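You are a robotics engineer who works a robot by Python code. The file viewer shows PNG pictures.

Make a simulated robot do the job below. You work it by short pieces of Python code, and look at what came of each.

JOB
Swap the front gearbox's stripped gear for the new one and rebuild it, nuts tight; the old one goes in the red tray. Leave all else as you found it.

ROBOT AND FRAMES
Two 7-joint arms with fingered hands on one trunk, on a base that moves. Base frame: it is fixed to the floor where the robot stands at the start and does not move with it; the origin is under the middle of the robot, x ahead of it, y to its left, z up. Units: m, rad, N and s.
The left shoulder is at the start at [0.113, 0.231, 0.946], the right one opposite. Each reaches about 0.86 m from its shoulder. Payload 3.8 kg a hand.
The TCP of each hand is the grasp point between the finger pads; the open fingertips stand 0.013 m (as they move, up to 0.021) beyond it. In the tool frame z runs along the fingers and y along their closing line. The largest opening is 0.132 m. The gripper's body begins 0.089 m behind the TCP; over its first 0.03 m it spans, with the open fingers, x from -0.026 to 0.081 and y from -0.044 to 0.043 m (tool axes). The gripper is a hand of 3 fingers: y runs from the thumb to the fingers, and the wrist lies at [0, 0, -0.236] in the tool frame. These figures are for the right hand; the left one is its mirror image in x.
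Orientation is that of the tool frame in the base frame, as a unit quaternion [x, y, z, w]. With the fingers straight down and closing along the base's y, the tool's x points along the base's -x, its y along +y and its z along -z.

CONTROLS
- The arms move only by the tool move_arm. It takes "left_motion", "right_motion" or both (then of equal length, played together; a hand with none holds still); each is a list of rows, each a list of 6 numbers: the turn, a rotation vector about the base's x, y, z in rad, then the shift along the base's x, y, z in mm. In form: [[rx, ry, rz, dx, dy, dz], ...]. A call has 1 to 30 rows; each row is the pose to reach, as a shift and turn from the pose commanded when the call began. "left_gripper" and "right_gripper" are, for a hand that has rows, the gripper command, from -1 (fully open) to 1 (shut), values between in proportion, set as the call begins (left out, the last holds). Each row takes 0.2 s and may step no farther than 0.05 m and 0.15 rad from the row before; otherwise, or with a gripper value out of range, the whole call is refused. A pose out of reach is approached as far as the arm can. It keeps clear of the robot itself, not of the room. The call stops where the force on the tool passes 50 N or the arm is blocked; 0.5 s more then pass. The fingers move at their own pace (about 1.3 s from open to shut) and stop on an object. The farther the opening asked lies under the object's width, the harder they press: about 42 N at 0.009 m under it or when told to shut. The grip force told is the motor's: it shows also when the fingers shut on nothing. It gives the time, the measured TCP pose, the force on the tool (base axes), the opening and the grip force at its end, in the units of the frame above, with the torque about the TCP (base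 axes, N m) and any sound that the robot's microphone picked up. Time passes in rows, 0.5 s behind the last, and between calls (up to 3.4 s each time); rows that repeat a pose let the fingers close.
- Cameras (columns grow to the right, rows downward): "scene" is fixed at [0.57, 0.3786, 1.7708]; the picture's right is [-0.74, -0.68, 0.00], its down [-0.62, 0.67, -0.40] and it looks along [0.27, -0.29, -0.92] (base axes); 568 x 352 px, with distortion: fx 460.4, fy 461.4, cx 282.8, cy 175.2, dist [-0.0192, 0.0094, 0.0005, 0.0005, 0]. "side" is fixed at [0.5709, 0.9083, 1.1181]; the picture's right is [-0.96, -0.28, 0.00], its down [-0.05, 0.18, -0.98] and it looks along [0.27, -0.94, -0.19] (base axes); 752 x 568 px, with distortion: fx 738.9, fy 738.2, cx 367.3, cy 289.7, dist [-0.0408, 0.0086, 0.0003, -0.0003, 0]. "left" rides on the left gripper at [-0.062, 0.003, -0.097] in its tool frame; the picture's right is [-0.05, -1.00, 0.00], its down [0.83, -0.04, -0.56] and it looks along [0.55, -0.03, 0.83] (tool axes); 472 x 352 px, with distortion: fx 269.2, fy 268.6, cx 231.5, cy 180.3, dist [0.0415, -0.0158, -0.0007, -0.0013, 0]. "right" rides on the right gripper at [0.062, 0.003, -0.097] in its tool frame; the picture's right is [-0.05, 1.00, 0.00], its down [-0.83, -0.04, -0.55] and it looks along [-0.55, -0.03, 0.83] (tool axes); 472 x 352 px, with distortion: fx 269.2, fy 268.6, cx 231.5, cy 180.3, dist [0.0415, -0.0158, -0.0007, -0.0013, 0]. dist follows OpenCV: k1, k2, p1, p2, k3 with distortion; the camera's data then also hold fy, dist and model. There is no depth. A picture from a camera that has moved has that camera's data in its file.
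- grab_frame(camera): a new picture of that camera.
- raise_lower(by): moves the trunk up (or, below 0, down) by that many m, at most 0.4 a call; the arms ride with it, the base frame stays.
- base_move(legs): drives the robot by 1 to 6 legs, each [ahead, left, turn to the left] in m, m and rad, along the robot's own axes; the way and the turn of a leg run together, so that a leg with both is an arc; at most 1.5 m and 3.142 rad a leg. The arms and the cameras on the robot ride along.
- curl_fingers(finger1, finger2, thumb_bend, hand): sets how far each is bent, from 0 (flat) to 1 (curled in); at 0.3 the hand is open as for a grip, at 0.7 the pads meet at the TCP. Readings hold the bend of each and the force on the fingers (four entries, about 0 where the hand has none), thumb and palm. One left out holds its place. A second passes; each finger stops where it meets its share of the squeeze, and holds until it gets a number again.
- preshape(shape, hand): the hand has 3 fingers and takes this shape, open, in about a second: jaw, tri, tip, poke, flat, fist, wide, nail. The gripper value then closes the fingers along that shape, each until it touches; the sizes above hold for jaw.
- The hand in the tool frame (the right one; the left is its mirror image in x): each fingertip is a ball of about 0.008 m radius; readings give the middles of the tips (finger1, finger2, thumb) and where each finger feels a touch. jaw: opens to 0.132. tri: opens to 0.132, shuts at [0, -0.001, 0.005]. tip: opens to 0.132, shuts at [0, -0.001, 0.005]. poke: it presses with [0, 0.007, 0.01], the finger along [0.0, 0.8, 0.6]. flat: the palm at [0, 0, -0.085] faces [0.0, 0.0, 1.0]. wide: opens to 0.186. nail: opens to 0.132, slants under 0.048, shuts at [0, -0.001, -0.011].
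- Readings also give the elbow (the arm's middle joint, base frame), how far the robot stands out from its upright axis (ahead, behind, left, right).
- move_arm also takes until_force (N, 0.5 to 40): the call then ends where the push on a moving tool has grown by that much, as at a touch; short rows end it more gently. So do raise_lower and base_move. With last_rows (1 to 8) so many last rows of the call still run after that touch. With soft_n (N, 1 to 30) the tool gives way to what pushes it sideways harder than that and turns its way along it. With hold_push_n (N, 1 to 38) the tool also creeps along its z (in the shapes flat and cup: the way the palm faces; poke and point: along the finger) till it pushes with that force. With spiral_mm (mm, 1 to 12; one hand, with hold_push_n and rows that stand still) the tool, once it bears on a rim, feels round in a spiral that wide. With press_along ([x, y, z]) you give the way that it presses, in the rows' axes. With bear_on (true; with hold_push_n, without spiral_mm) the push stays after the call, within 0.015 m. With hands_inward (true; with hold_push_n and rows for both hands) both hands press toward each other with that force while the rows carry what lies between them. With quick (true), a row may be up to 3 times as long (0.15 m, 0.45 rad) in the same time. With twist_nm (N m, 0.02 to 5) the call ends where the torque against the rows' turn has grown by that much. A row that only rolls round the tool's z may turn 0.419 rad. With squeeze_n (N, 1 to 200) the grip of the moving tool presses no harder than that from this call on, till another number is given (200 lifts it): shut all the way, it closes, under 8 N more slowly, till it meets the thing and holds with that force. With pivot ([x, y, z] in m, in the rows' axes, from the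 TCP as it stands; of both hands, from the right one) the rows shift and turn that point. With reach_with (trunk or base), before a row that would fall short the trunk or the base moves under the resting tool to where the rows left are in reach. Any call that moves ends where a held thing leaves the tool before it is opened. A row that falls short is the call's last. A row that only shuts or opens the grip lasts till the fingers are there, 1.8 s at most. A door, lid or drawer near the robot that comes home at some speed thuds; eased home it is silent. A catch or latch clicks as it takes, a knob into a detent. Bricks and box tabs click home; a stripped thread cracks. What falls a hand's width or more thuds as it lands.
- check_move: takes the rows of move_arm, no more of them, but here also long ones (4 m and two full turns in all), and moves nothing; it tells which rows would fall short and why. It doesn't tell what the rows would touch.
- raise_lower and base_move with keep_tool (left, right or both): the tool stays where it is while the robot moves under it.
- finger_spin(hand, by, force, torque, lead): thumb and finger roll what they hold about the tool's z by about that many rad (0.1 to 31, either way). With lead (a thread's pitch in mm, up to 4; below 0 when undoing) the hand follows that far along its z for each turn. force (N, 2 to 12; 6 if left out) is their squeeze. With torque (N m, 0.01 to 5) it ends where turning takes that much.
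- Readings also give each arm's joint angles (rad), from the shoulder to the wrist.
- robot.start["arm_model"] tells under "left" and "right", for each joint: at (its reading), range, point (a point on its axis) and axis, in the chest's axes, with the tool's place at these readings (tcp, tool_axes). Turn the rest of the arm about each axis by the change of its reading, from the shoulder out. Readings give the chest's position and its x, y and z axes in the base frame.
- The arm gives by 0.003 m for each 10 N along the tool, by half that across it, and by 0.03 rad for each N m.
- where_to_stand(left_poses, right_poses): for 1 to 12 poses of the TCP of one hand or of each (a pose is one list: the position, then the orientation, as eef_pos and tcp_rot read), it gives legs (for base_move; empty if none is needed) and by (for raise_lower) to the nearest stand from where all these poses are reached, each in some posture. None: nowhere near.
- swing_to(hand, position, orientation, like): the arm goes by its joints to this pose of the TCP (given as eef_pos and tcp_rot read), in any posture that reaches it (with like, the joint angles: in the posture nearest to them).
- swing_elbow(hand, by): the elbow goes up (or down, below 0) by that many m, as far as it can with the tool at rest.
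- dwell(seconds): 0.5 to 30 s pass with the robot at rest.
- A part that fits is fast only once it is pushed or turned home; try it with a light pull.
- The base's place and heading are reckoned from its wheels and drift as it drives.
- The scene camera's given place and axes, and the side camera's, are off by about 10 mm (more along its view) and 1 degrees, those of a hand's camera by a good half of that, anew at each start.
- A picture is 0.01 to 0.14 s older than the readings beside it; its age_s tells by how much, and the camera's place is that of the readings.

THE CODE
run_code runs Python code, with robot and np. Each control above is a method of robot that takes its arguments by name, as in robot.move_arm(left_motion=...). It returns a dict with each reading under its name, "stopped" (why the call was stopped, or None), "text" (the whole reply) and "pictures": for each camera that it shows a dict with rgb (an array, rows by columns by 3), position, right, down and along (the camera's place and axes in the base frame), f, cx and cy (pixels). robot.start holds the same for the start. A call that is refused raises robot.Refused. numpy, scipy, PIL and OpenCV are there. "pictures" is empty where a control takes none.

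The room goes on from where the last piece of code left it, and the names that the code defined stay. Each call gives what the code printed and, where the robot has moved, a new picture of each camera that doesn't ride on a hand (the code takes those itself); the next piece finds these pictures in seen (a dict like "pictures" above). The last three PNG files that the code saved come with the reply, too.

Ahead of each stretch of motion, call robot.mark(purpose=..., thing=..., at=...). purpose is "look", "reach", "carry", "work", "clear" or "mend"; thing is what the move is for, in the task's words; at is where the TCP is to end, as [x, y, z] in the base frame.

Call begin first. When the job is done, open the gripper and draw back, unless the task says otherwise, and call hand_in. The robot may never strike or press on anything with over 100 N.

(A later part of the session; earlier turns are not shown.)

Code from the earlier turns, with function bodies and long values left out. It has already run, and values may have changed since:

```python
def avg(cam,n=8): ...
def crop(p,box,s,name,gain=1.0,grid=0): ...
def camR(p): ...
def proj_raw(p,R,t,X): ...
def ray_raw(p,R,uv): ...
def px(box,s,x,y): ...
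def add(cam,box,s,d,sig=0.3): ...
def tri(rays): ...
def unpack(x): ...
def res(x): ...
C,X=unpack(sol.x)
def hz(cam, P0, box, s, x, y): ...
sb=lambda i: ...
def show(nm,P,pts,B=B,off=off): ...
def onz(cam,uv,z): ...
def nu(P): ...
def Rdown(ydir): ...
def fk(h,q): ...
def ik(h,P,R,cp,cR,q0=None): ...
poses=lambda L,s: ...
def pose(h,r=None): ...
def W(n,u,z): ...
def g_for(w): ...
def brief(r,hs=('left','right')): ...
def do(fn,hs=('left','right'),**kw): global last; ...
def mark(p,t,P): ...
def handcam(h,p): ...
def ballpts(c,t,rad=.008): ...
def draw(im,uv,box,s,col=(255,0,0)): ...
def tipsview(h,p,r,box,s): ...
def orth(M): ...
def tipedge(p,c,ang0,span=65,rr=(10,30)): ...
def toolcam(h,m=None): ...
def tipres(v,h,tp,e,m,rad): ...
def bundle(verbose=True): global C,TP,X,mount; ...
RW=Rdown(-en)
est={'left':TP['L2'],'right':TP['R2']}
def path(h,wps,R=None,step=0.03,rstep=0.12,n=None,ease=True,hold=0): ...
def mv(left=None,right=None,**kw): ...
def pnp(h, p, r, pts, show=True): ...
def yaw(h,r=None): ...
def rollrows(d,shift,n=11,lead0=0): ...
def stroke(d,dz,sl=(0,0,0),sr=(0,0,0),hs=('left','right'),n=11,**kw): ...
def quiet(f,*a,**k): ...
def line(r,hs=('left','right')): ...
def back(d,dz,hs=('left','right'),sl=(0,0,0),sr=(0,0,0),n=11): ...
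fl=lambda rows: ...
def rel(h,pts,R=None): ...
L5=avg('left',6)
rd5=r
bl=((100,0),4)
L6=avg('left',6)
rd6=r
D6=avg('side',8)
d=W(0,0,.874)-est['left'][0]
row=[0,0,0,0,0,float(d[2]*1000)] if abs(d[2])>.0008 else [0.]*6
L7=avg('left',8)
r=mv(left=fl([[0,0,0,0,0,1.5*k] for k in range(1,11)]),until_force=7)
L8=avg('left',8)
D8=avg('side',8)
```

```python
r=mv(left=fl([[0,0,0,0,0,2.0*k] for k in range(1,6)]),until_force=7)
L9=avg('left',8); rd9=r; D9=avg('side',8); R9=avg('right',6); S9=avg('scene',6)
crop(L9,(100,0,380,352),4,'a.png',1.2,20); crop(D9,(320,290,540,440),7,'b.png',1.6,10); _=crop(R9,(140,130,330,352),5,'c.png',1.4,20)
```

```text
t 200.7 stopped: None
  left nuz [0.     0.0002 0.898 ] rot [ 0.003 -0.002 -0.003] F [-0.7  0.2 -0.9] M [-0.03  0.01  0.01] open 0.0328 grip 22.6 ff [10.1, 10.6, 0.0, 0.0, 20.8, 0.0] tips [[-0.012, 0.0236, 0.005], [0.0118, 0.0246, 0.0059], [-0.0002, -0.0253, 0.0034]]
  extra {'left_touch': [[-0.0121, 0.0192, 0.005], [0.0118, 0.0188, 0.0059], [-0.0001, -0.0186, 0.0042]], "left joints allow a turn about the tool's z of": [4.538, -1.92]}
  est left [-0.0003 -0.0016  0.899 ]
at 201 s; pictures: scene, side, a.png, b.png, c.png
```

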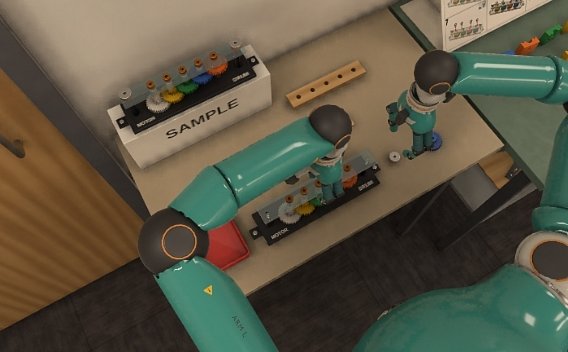

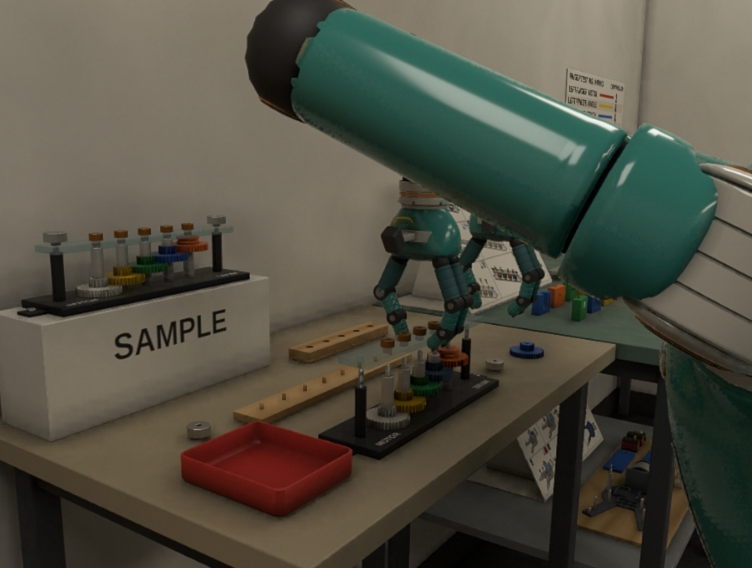

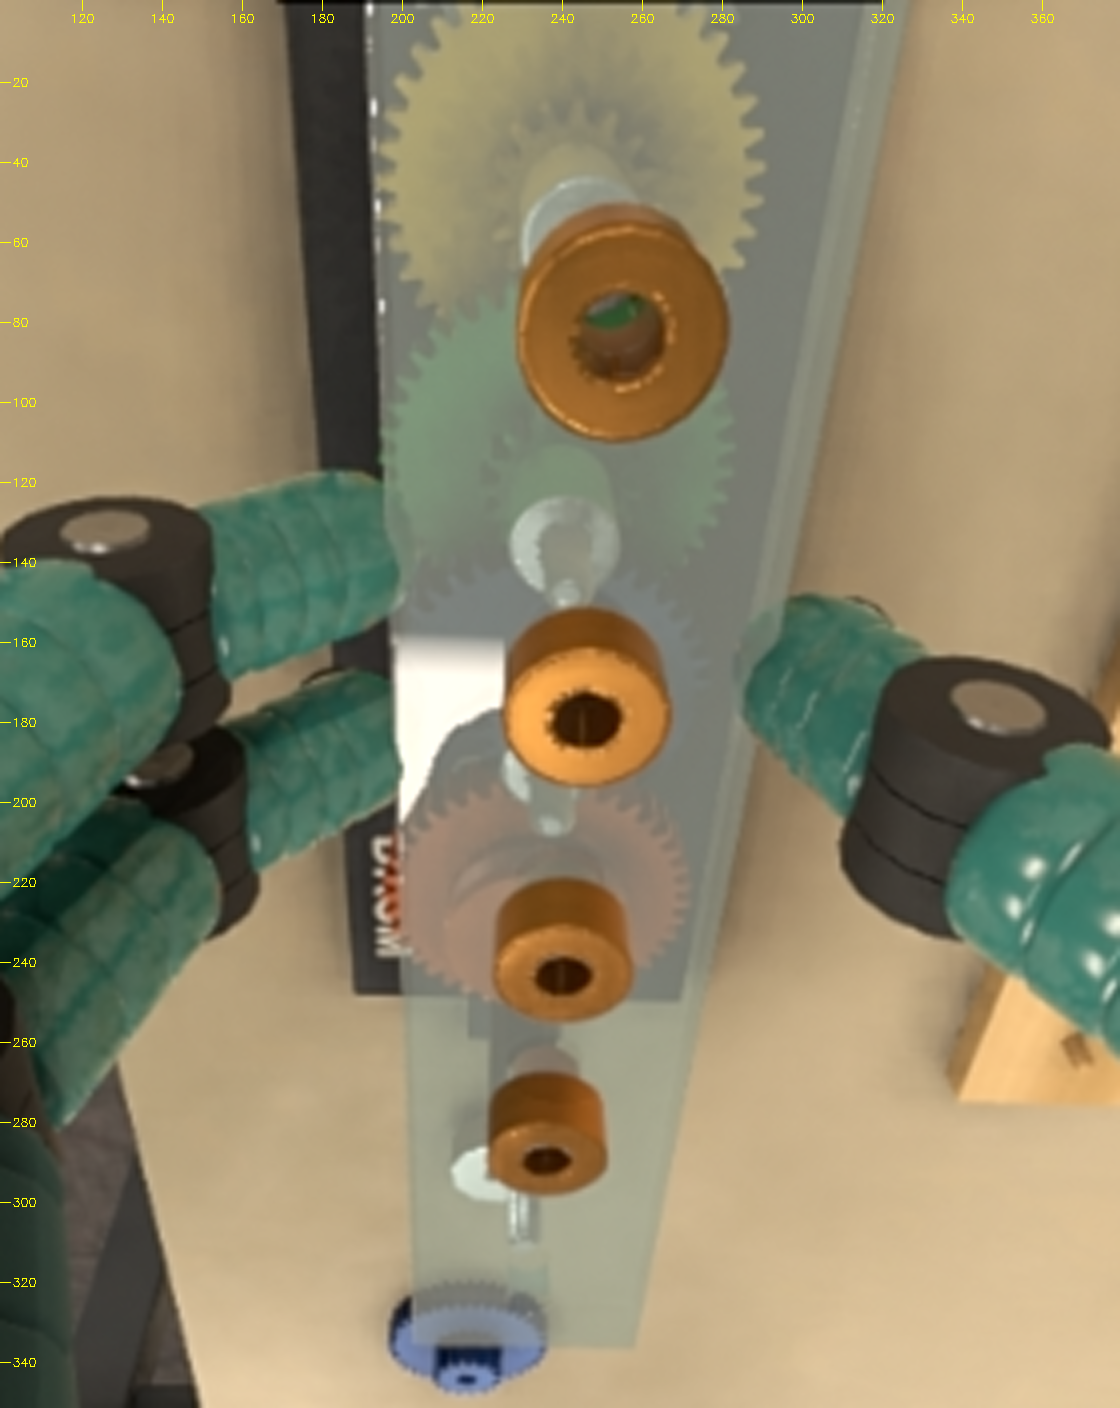

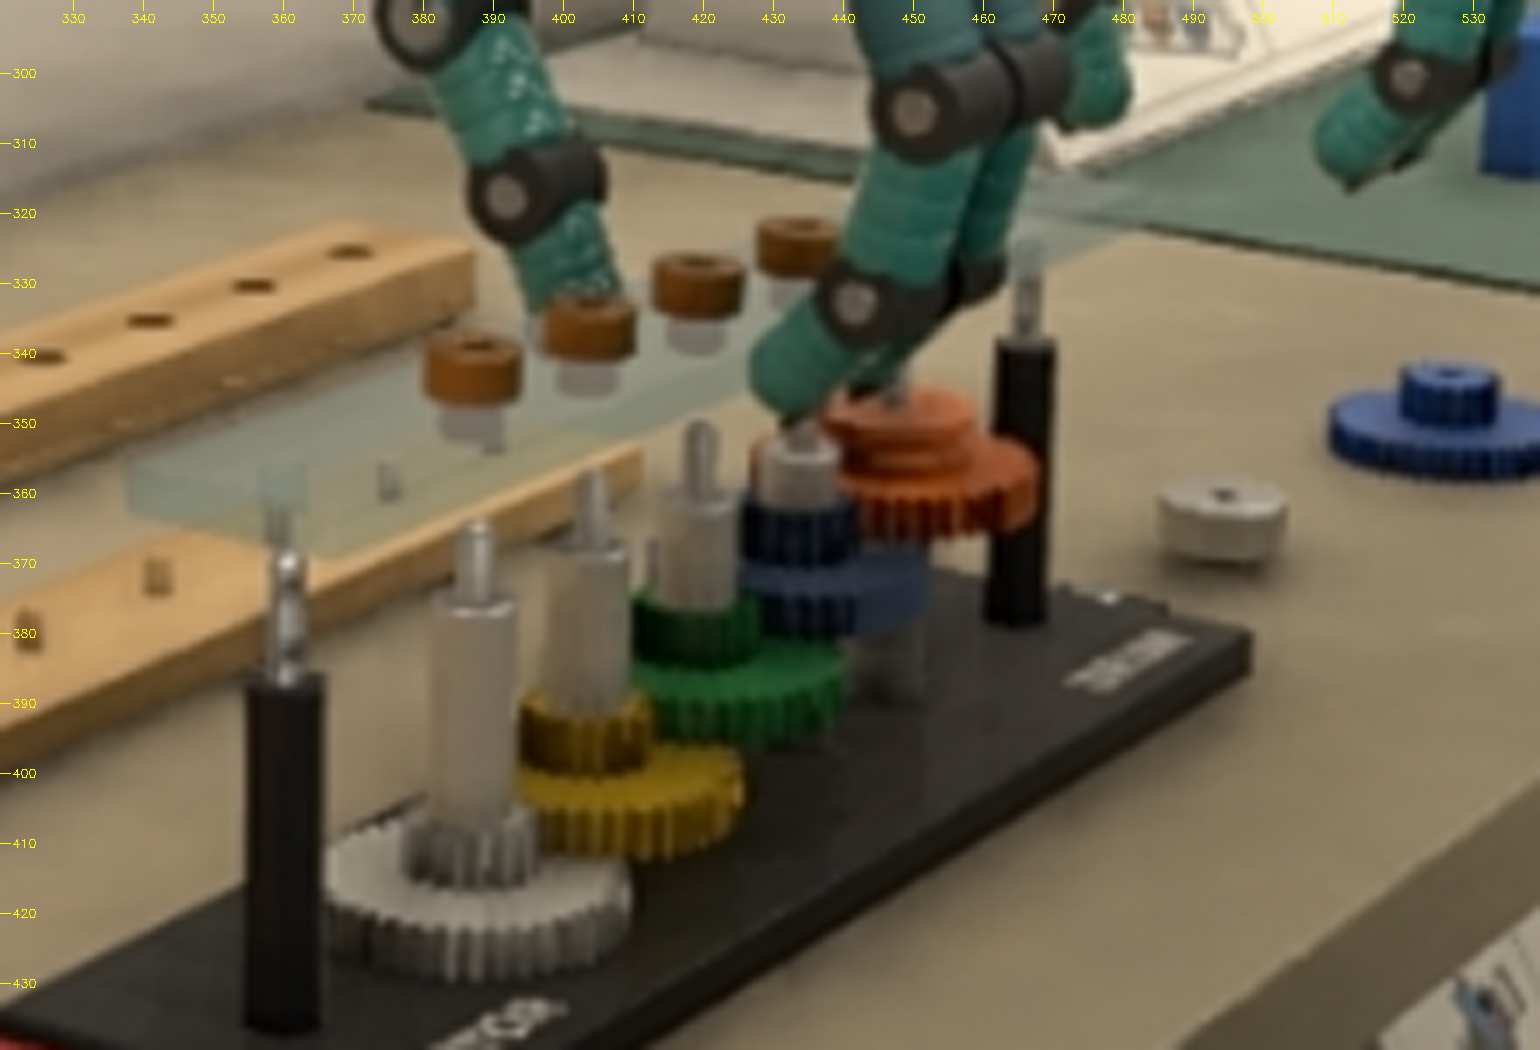

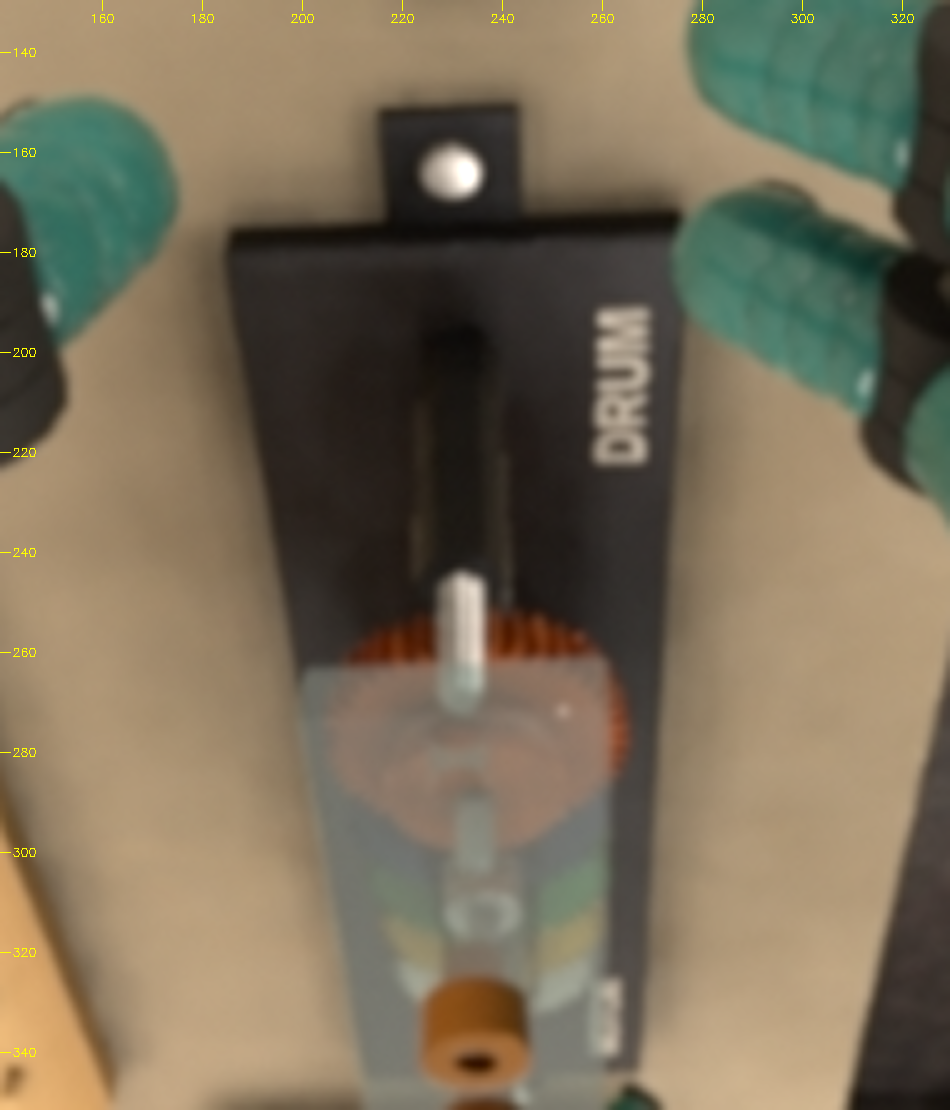

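```python
HOLD=W(.04,.45,.94)
rl=path('left',[W(0,.005,.915),W(.003,.04,.935),W(.01,.12,.94),HOLD],RW,n=17)
rr=[[0.]*6]*6+path('right',[W(0,-.14,.912),W(.001,-.085,.912),W(.001,-.07,.898)],RW,n=11)
print(robot.check_move(left_motion=rl,right_motion=rr)['text'])
mark('carry','clear top plate',HOLD)
r=mv(left=rl,right=rr,right_gripper=g_for(.068))
R10=avg('right',8); rd10=r; D10=avg('side',8); L10=avg('left',4)
crop(R10,(90,0,370,352),4,'a.png',1.5,20); crop(D10,(320,290,540,440),7,'b.png',1.6,10); _=crop(L10,(100,0,380,352),2,'c.png',1.2,20)
```

```text
every row is in reach
left fingertips at the last pose, as now bent (base frame): [[0.915, 0.509, 0.934], [0.907, 0.487, 0.933], [0.958, 0.483, 0.935]]
right fingertips at the last pose, as now bent (base frame): [[0.701, 0.004, 0.891], [0.708, 0.028, 0.892], [0.764, -0.004, 0.892]]
t 204.6 stopped: None
  left nuz [0.0386 0.453  0.9404] rot [-0.002  0.001  0.007] F [-0.6  0.3 -1.8] M [ 0.   -0.01  0.02] open 0.0327 grip 22.5 ff [10.0, 11.8, 0.0, 0.0, 21.9, 0.0] tips [[-0.012, 0.0236, 0.005], [0.0123, 0.0238, 0.0049], [-0.0002, -0.0253, 0.0034]]
  right nuz [ 0.0023 -0.0716  0.8968] rot [ 0.007 -0.    -0.   ] F [-0.3  0.2 -0.9] M [ 0.02  0.03 -0.01] open 0.0674 grip 0.1 ff [0.0, 0.0, 0.0, 0.0, 0.0, 0.0] tips [[0.0122, 0.0418, 0.0057], [-0.0116, 0.0424, 0.0057], [0.0002, -0.0433, 0.0037]]
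  extra {'left_touch': [[-0.012, 0.0191, 0.0044], [0.0109, 0.0196, 0.0056], [0.0004, -0.0186, 0.0041]], "left joints allow a turn about the tool's z of": [3.316, -2.618], "right joints allow a turn about the tool's z of": [4.712, -1.222]}
  est left [0.04 0.45 0.94]
  est right [ 0.001 -0.07   0.898]
at 205 s; pictures: scene, side, a.png, b.png, c.png
```

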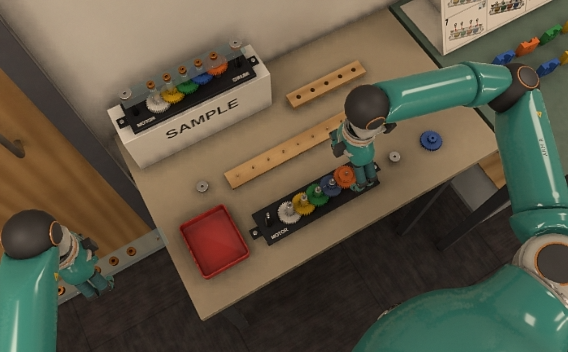

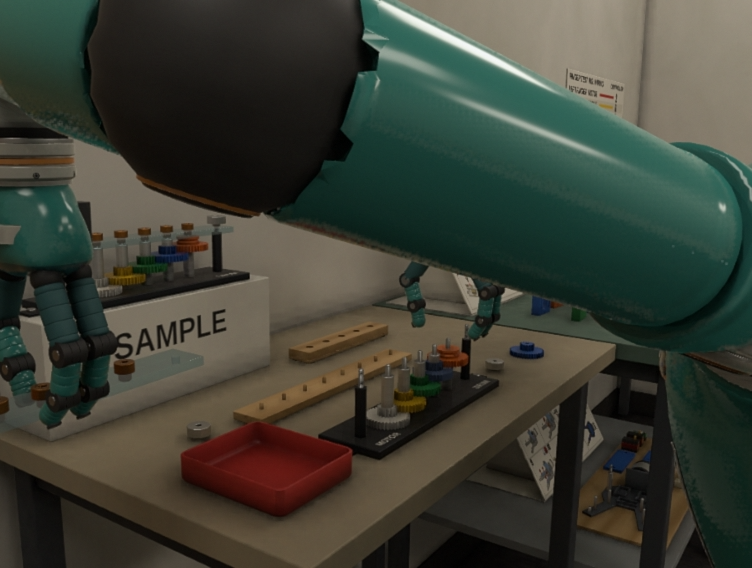

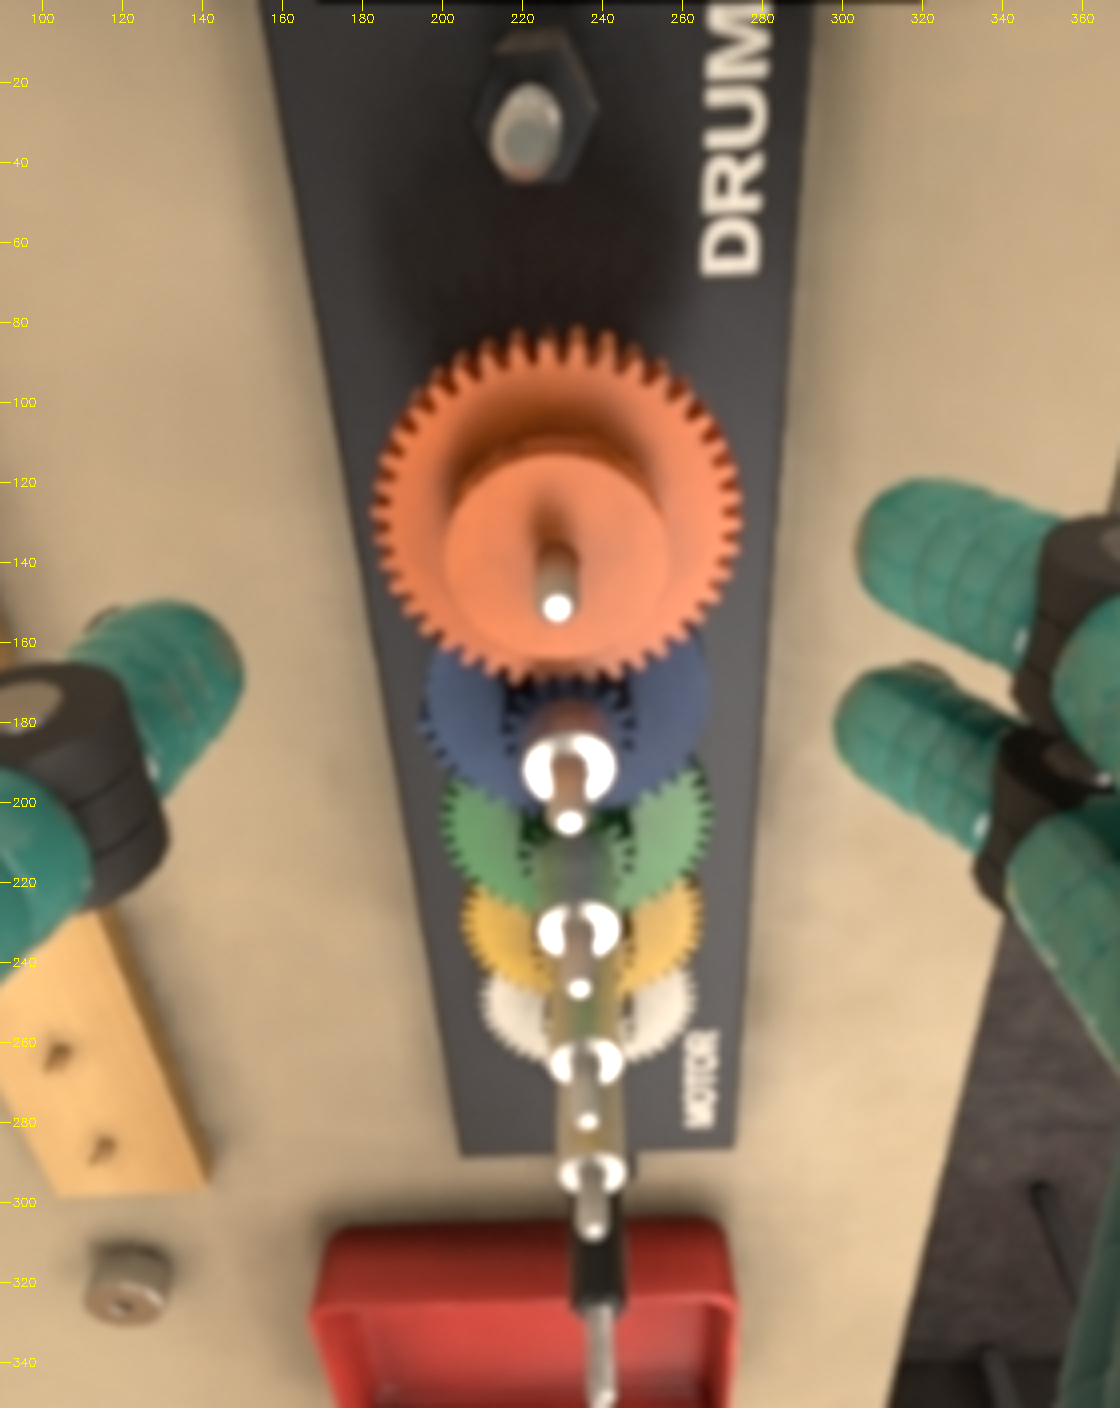

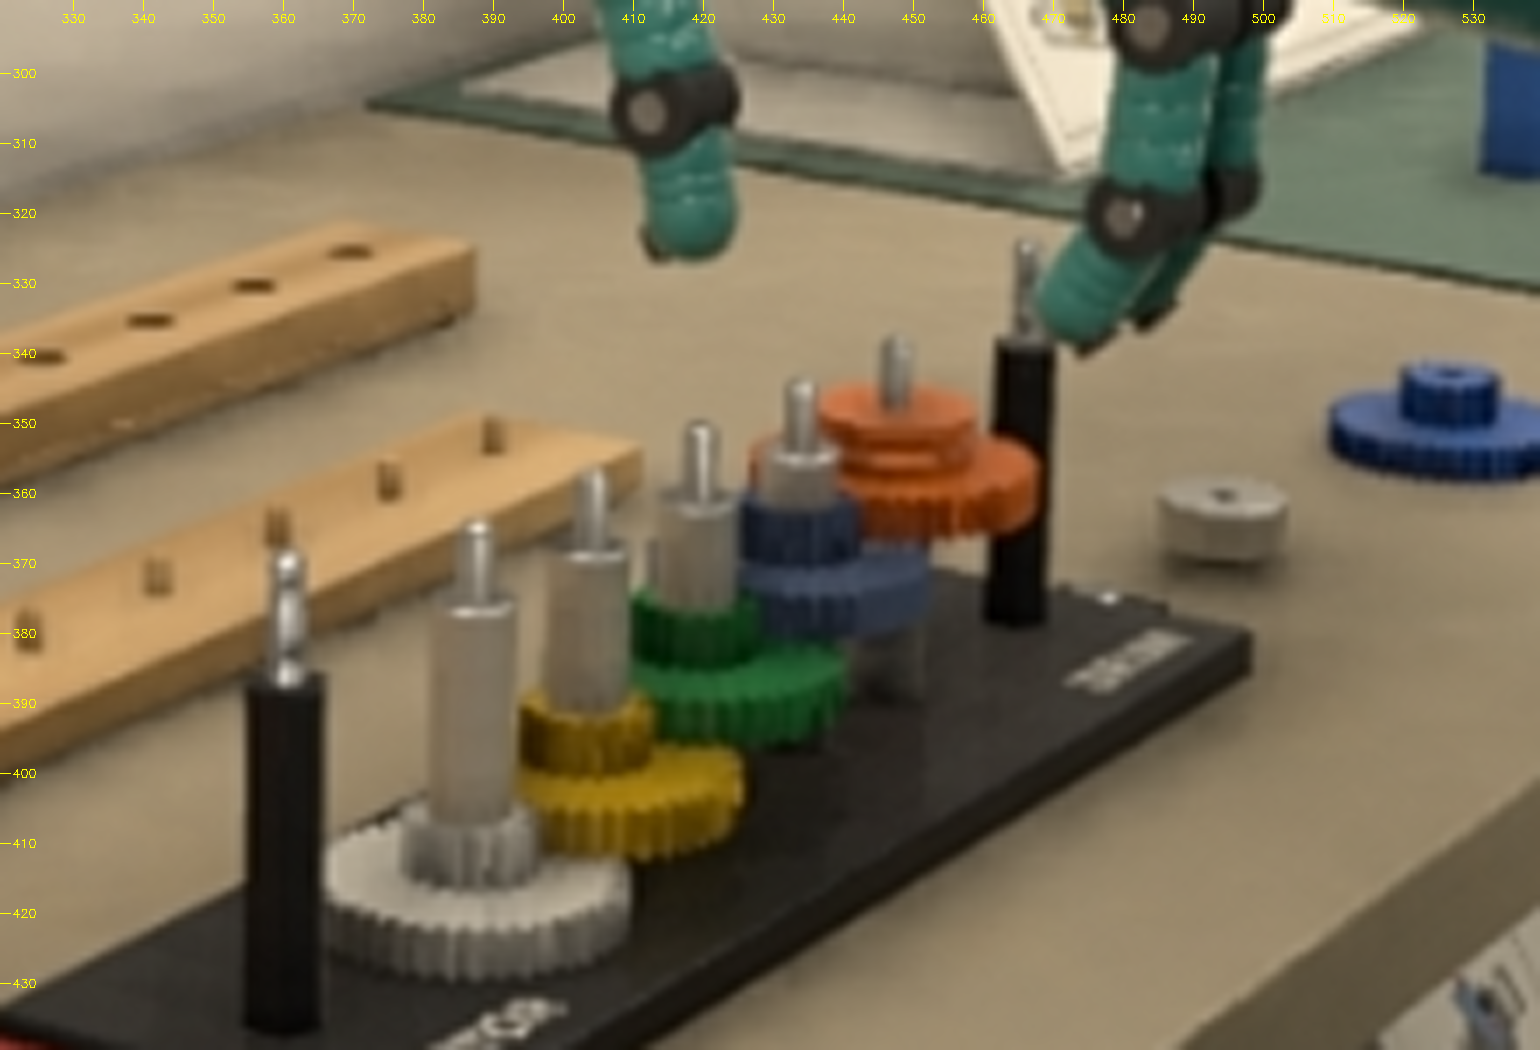

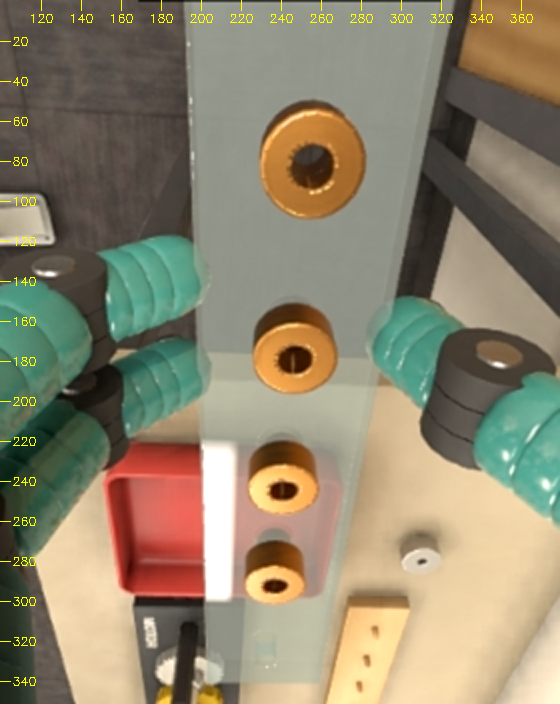

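```python
for i in range(1,6): X['t%d'%i]=W(0,0.07-0.035*(i-1),0.8774)
X['tD']=W(0,-.122,.8852); X['tM']=W(0,.122,.8852)
def blob(p,uv,rad=4.5,it=4):
    g=p['f32'].min(2) ; c=np.array(uv,float)
    for _ in range(it):
        x0,y0=int(c[0])-8,int(c[1])-8; w=g[max(y0,0):y0+17,x0:x0+17]; yy,xx=np.mgrid[max(y0,0):max(y0,0)+w.shape[0],x0:x0+17]
        m=(xx-c[0])**2+(yy-c[1])**2<rad**2; v=np.clip(w-(0.35*np.percentile(w[m],15)+0.65*w[m].max()),0,None)*m
        c=np.array([(v*xx).sum(),(v*yy).sum()])/v.sum()
    return c
b=((90,0),4)
pk={k:blob(R10,px(*b,*v)) for k,v in dict(t5=(557,607),t4=(570,822),t3=(579,988),t2=(587,1121),t1=(593,1232)).items()}; pk['tD']=np.array(px(*b,525,143)); print(pk)
est['right']=pnp('right',R10,rd10,[(X[k],v) for k,v in pk.items()])
for k,v in dict(t1=(476,523),t2=(591,472),t3=(701,424),t4=(802,379),t5=(897,337),tD=(1027,241),tM=(288,551)).items(): print(k,hz('D',X[k],(320,290),7,*v))
for nm,k,v in [('sp4 top','t4',(766,458)),('pin top','t4',(742,497)),('or top','t5',(1038,468)),('or bot','t5',(1038,512)),('drum','t5',(977,405))]: print(nm,hz('D',X[k],(320,290),7,*v))
```

```text
{'t5': array([228.8795, 151.5795]), 't4': array([231.9786, 205.1249]), 't3': array([234.4726, 246.755 ]), 't2': array([236.6215, 279.8398]), 't1': array([238.1027, 307.099 ]), 'tD': array([220.875,  35.375])}
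right pnp [ 0.0012 -0.0714  0.8969] [ 0.0086  0.0002 -0.0005] res px [-0.1 -0.2  0.1 -0.1  0.  -0.2 -0.1  0.1  0.   0.3  0.1  0.1]
t1 (np.float64(0.1), np.float64(0.877))
t2 (np.float64(-0.1), np.float64(0.8771))
t3 (np.float64(0.1), np.float64(0.8772))
t4 (np.float64(-0.0), np.float64(0.8774))
t5 (np.float64(-0.1), np.float64(0.8775))
tD (np.float64(-0.7), np.float64(0.885))
tM (np.float64(0.1), np.float64(0.8853))
sp4 top (np.float64(-5.8), np.float64(0.8629))
pin top (np.float64(-9.8), np.float64(0.8556))
or top (np.float64(26.0), np.float64(0.8543))
or bot (np.float64(26.3), np.float64(0.846))
drum (np.float64(14.6), np.float64(0.8655))
at 205 s; pictures: none, as the robot has not moved
```

```python
mark('reach','orange gear',W(.0007,-.07,.858))
r=mv(right=path('right',[W(.0007,-.07,.858)],RW,n=4),right_gripper=g_for(.064))
R11=avg('right',6); rd11=r
_=crop(R11,(90,0,370,352),4,'a.png',1.5,20)
def predict(h,p,r,keys,pose_=None):
    P,R=pose_ or pose(h,r); Rc,tc=toolcam(h); return {k:proj_raw(p,R@Rc,P+R@tc,X[k])[0] for k in keys}
def locate(p,r,keys,h='right',show=True):
    pr=predict(h,p,r,keys); pk={k:blob(p,blob(p,v,7,2),4.5) for k,v in pr.items() if 8<v[1]<343}
    if show: print({k:np.round(v,1) for k,v in pk.items()})
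    return pnp(h,p,r,[(X[k],v) for k,v in pk.items()],show)
print(predict('right',R11,r,['t1','t2','t3','t4','t5','tD']))
```

```text
t 205.9 stopped: None
  right nuz [ 0.0012 -0.0713  0.8568] rot [-0.     0.003  0.001] F [-0.8  0.5  0.5] M [0.01 0.   0.01] open 0.0634 grip 0.1 ff [0.0, 0.0, 0.0, 0.0, 0.0, 0.0] tips [[0.0123, 0.0398, 0.0055], [-0.0122, 0.0401, 0.0038], [0.0001, -0.0405, 0.0028]]
  extra {'left_touch': [[-0.0115, 0.0191, 0.0054], [0.0107, 0.0191, 0.0052], [-0.0006, -0.0188, 0.0045]], "right joints allow a turn about the tool's z of": [4.712, -1.222]}
  est right [ 0.0007 -0.07    0.858 ]
{'t1': array([239.1533, 367.7065]), 't2': array([237.4078, 340.786 ]), 't3': array([235.1869, 306.6848]), 't4': array([232.2634, 262.098 ]), 't5': array([228.2201, 201.0854]), 'tD': array([216.7397,  54.4363])}
at 206 s; pictures: scene, side, a.png
```

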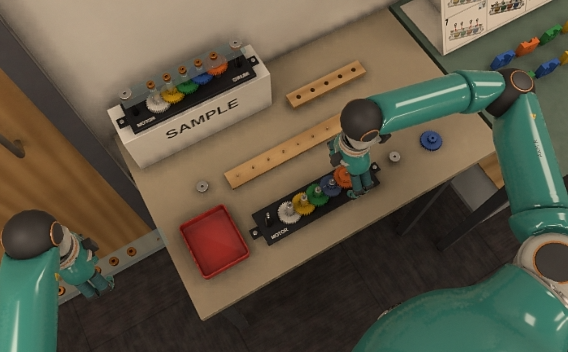

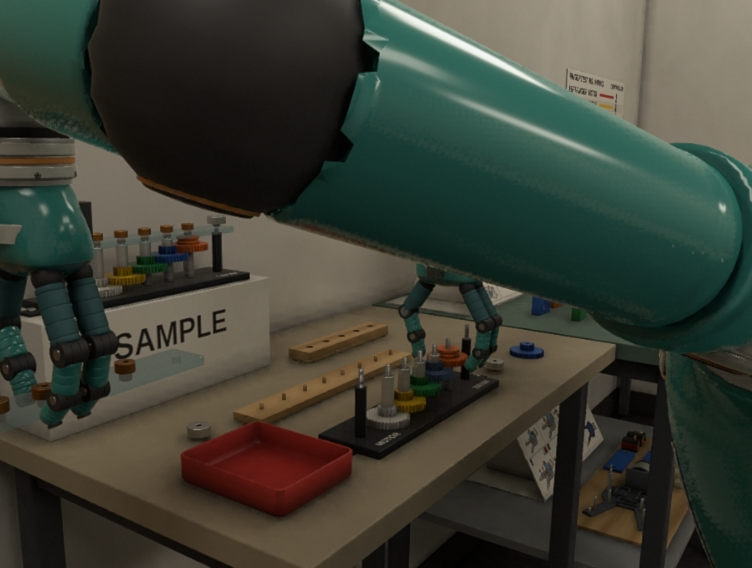

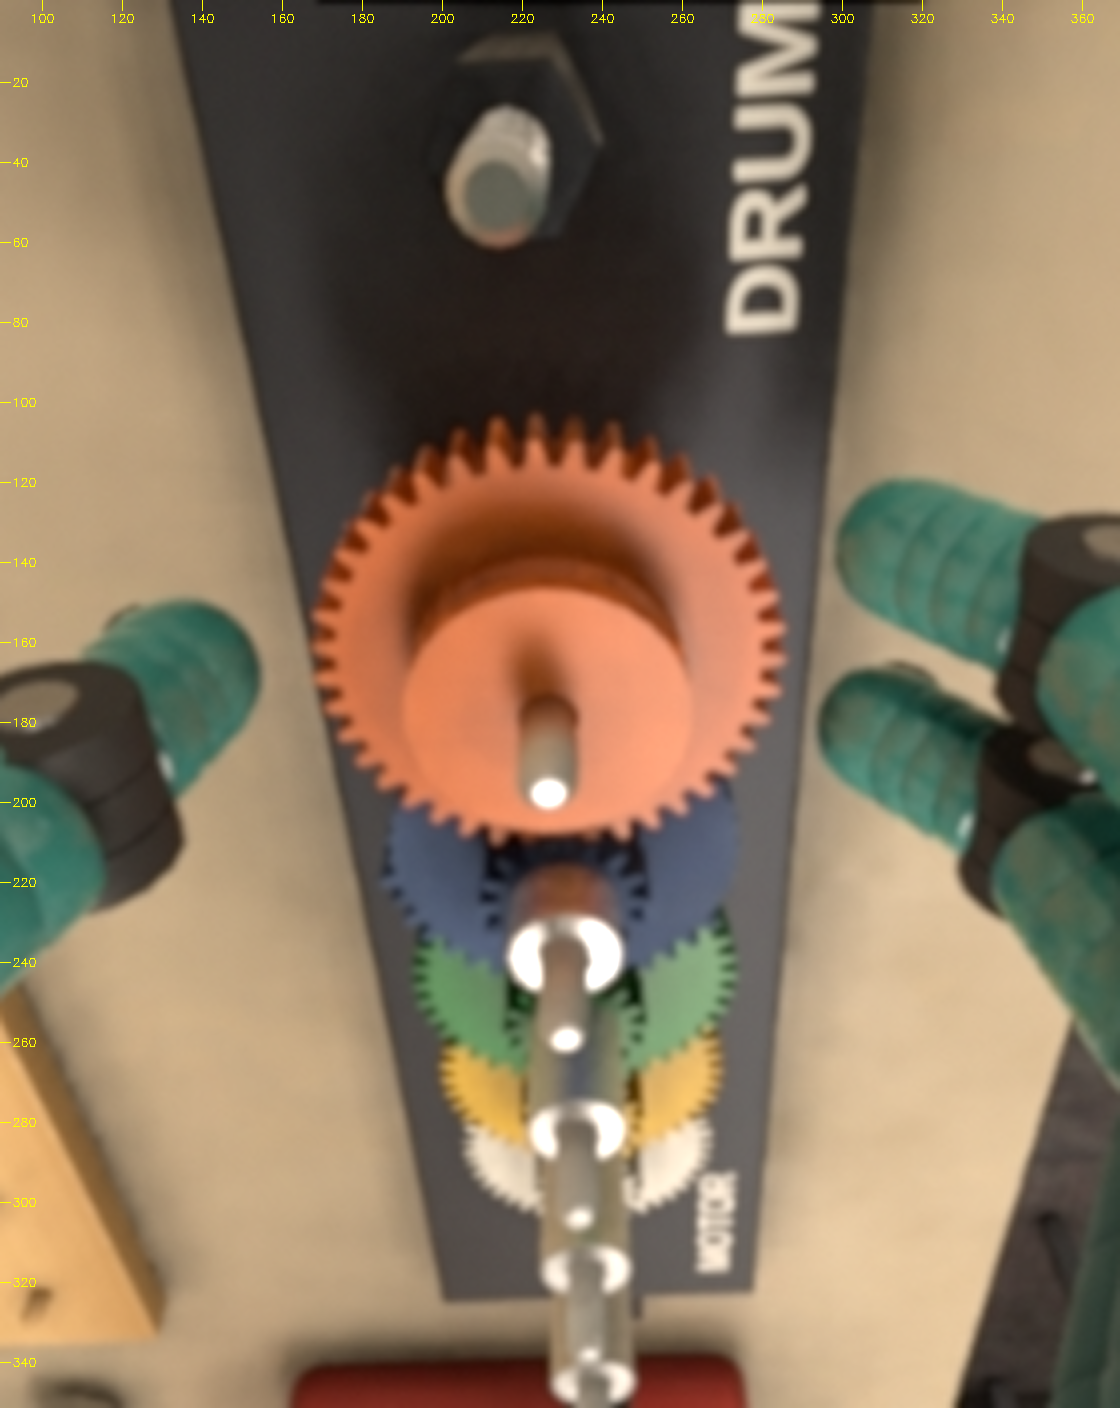

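```python
def loc_manual(p,r,b,d,nob=('tD',)):
    pk={k:(np.array(px(*b,*v)) if k in nob else blob(p,px(*b,*v))) for k,v in d.items()}
    return pnp('right',p,r,[(X[k],v) for k,v in pk.items()])
est['right']=loc_manual(R11,rd11,b,dict(t5=(548,793),t4=(566,1039),t3=(579,1218),tD=(494,193)))
r=mv(right=[[0.]*6]*4,right_gripper=1,squeeze_n=14)
R12=avg('right',8); rd12=r; D12=avg('side',8)
crop(R12,(90,0,370,352),4,'a.png',1.5,20)
mark('carry','orange gear',W(0,-.07,.893))
r=mv(right=fl([[0,0,0,0,0,z] for z in (2,5,8,12,16,20,24,28,32,35)]),until_force=6)
R13=avg('right',8); rd13=r; D13=avg('side',8)
crop(R13,(90,0,370,352),4,'b.png',1.5,20); _=crop(D13,(380,290,520,400),9,'c.png',1.6,10)
```

```text
right pnp [ 0.0007 -0.0698  0.8572] [ 0.0007  0.0036 -0.0018] res px [-0.3 -0.4 -0.1 -0.  -0.1  0.3  0.3  0.1]
t 207.8 stopped: None
  right nuz [ 0.0014 -0.0709  0.8569] rot [-0.     0.003  0.001] F [ 1.2  0.2 -0.8] M [ 0.03 -0.01  0.03] open 0.0418 grip 14.2 ff [6.2, 6.3, 0.0, 0.0, 13.4, 0.0] tips [[0.0121, 0.028, 0.0056], [-0.0124, 0.0286, 0.005], [-0.0004, -0.0296, 0.0038]]
  extra {'left_mean force': [0.06, -0.17, -1.74], 'left_touch': [[-0.0119, 0.0188, 0.0058], [0.0108, 0.0188, 0.0041], [-0.0007, -0.0196, 0.0045]], 'right_mean force': [0.25, -0.21, 0.03], 'right_touch': [[0.0105, 0.0226, 0.0051], [-0.0102, 0.023, 0.0047], [0.0003, -0.0231, 0.004]], "right joints allow a turn about the tool's z of": [4.712, -1.222]}
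  est right [ 0.0007 -0.0698  0.8572]
t 210.3 stopped: None
  right nuz [ 0.0011 -0.0712  0.8928] rot [-0.     0.003  0.001] F [-0.2  0.  -0.7] M [-0.01  0.01  0.  ] open 0.0417 grip 14.5 ff [6.7, 6.6, 0.0, 0.0, 13.0, 0.0] tips [[0.0121, 0.028, 0.0056], [-0.0124, 0.0286, 0.005], [0.0006, -0.0299, 0.0039]]
  extra {'left_touch': [[-0.0115, 0.0189, 0.0049], [0.0111, 0.0189, 0.005], [0.0, -0.0182, 0.0037]], 'right_touch': [[0.0102, 0.0224, 0.0047], [-0.0103, 0.023, 0.0055], [-0.0017, -0.0236, 0.004]], "right joints allow a turn about the tool's z of": [4.712, -1.222]}
  est right [ 0.0007 -0.0698  0.8922]
at 210 s; pictures: scene, side, a.png, b.png, c.png
```

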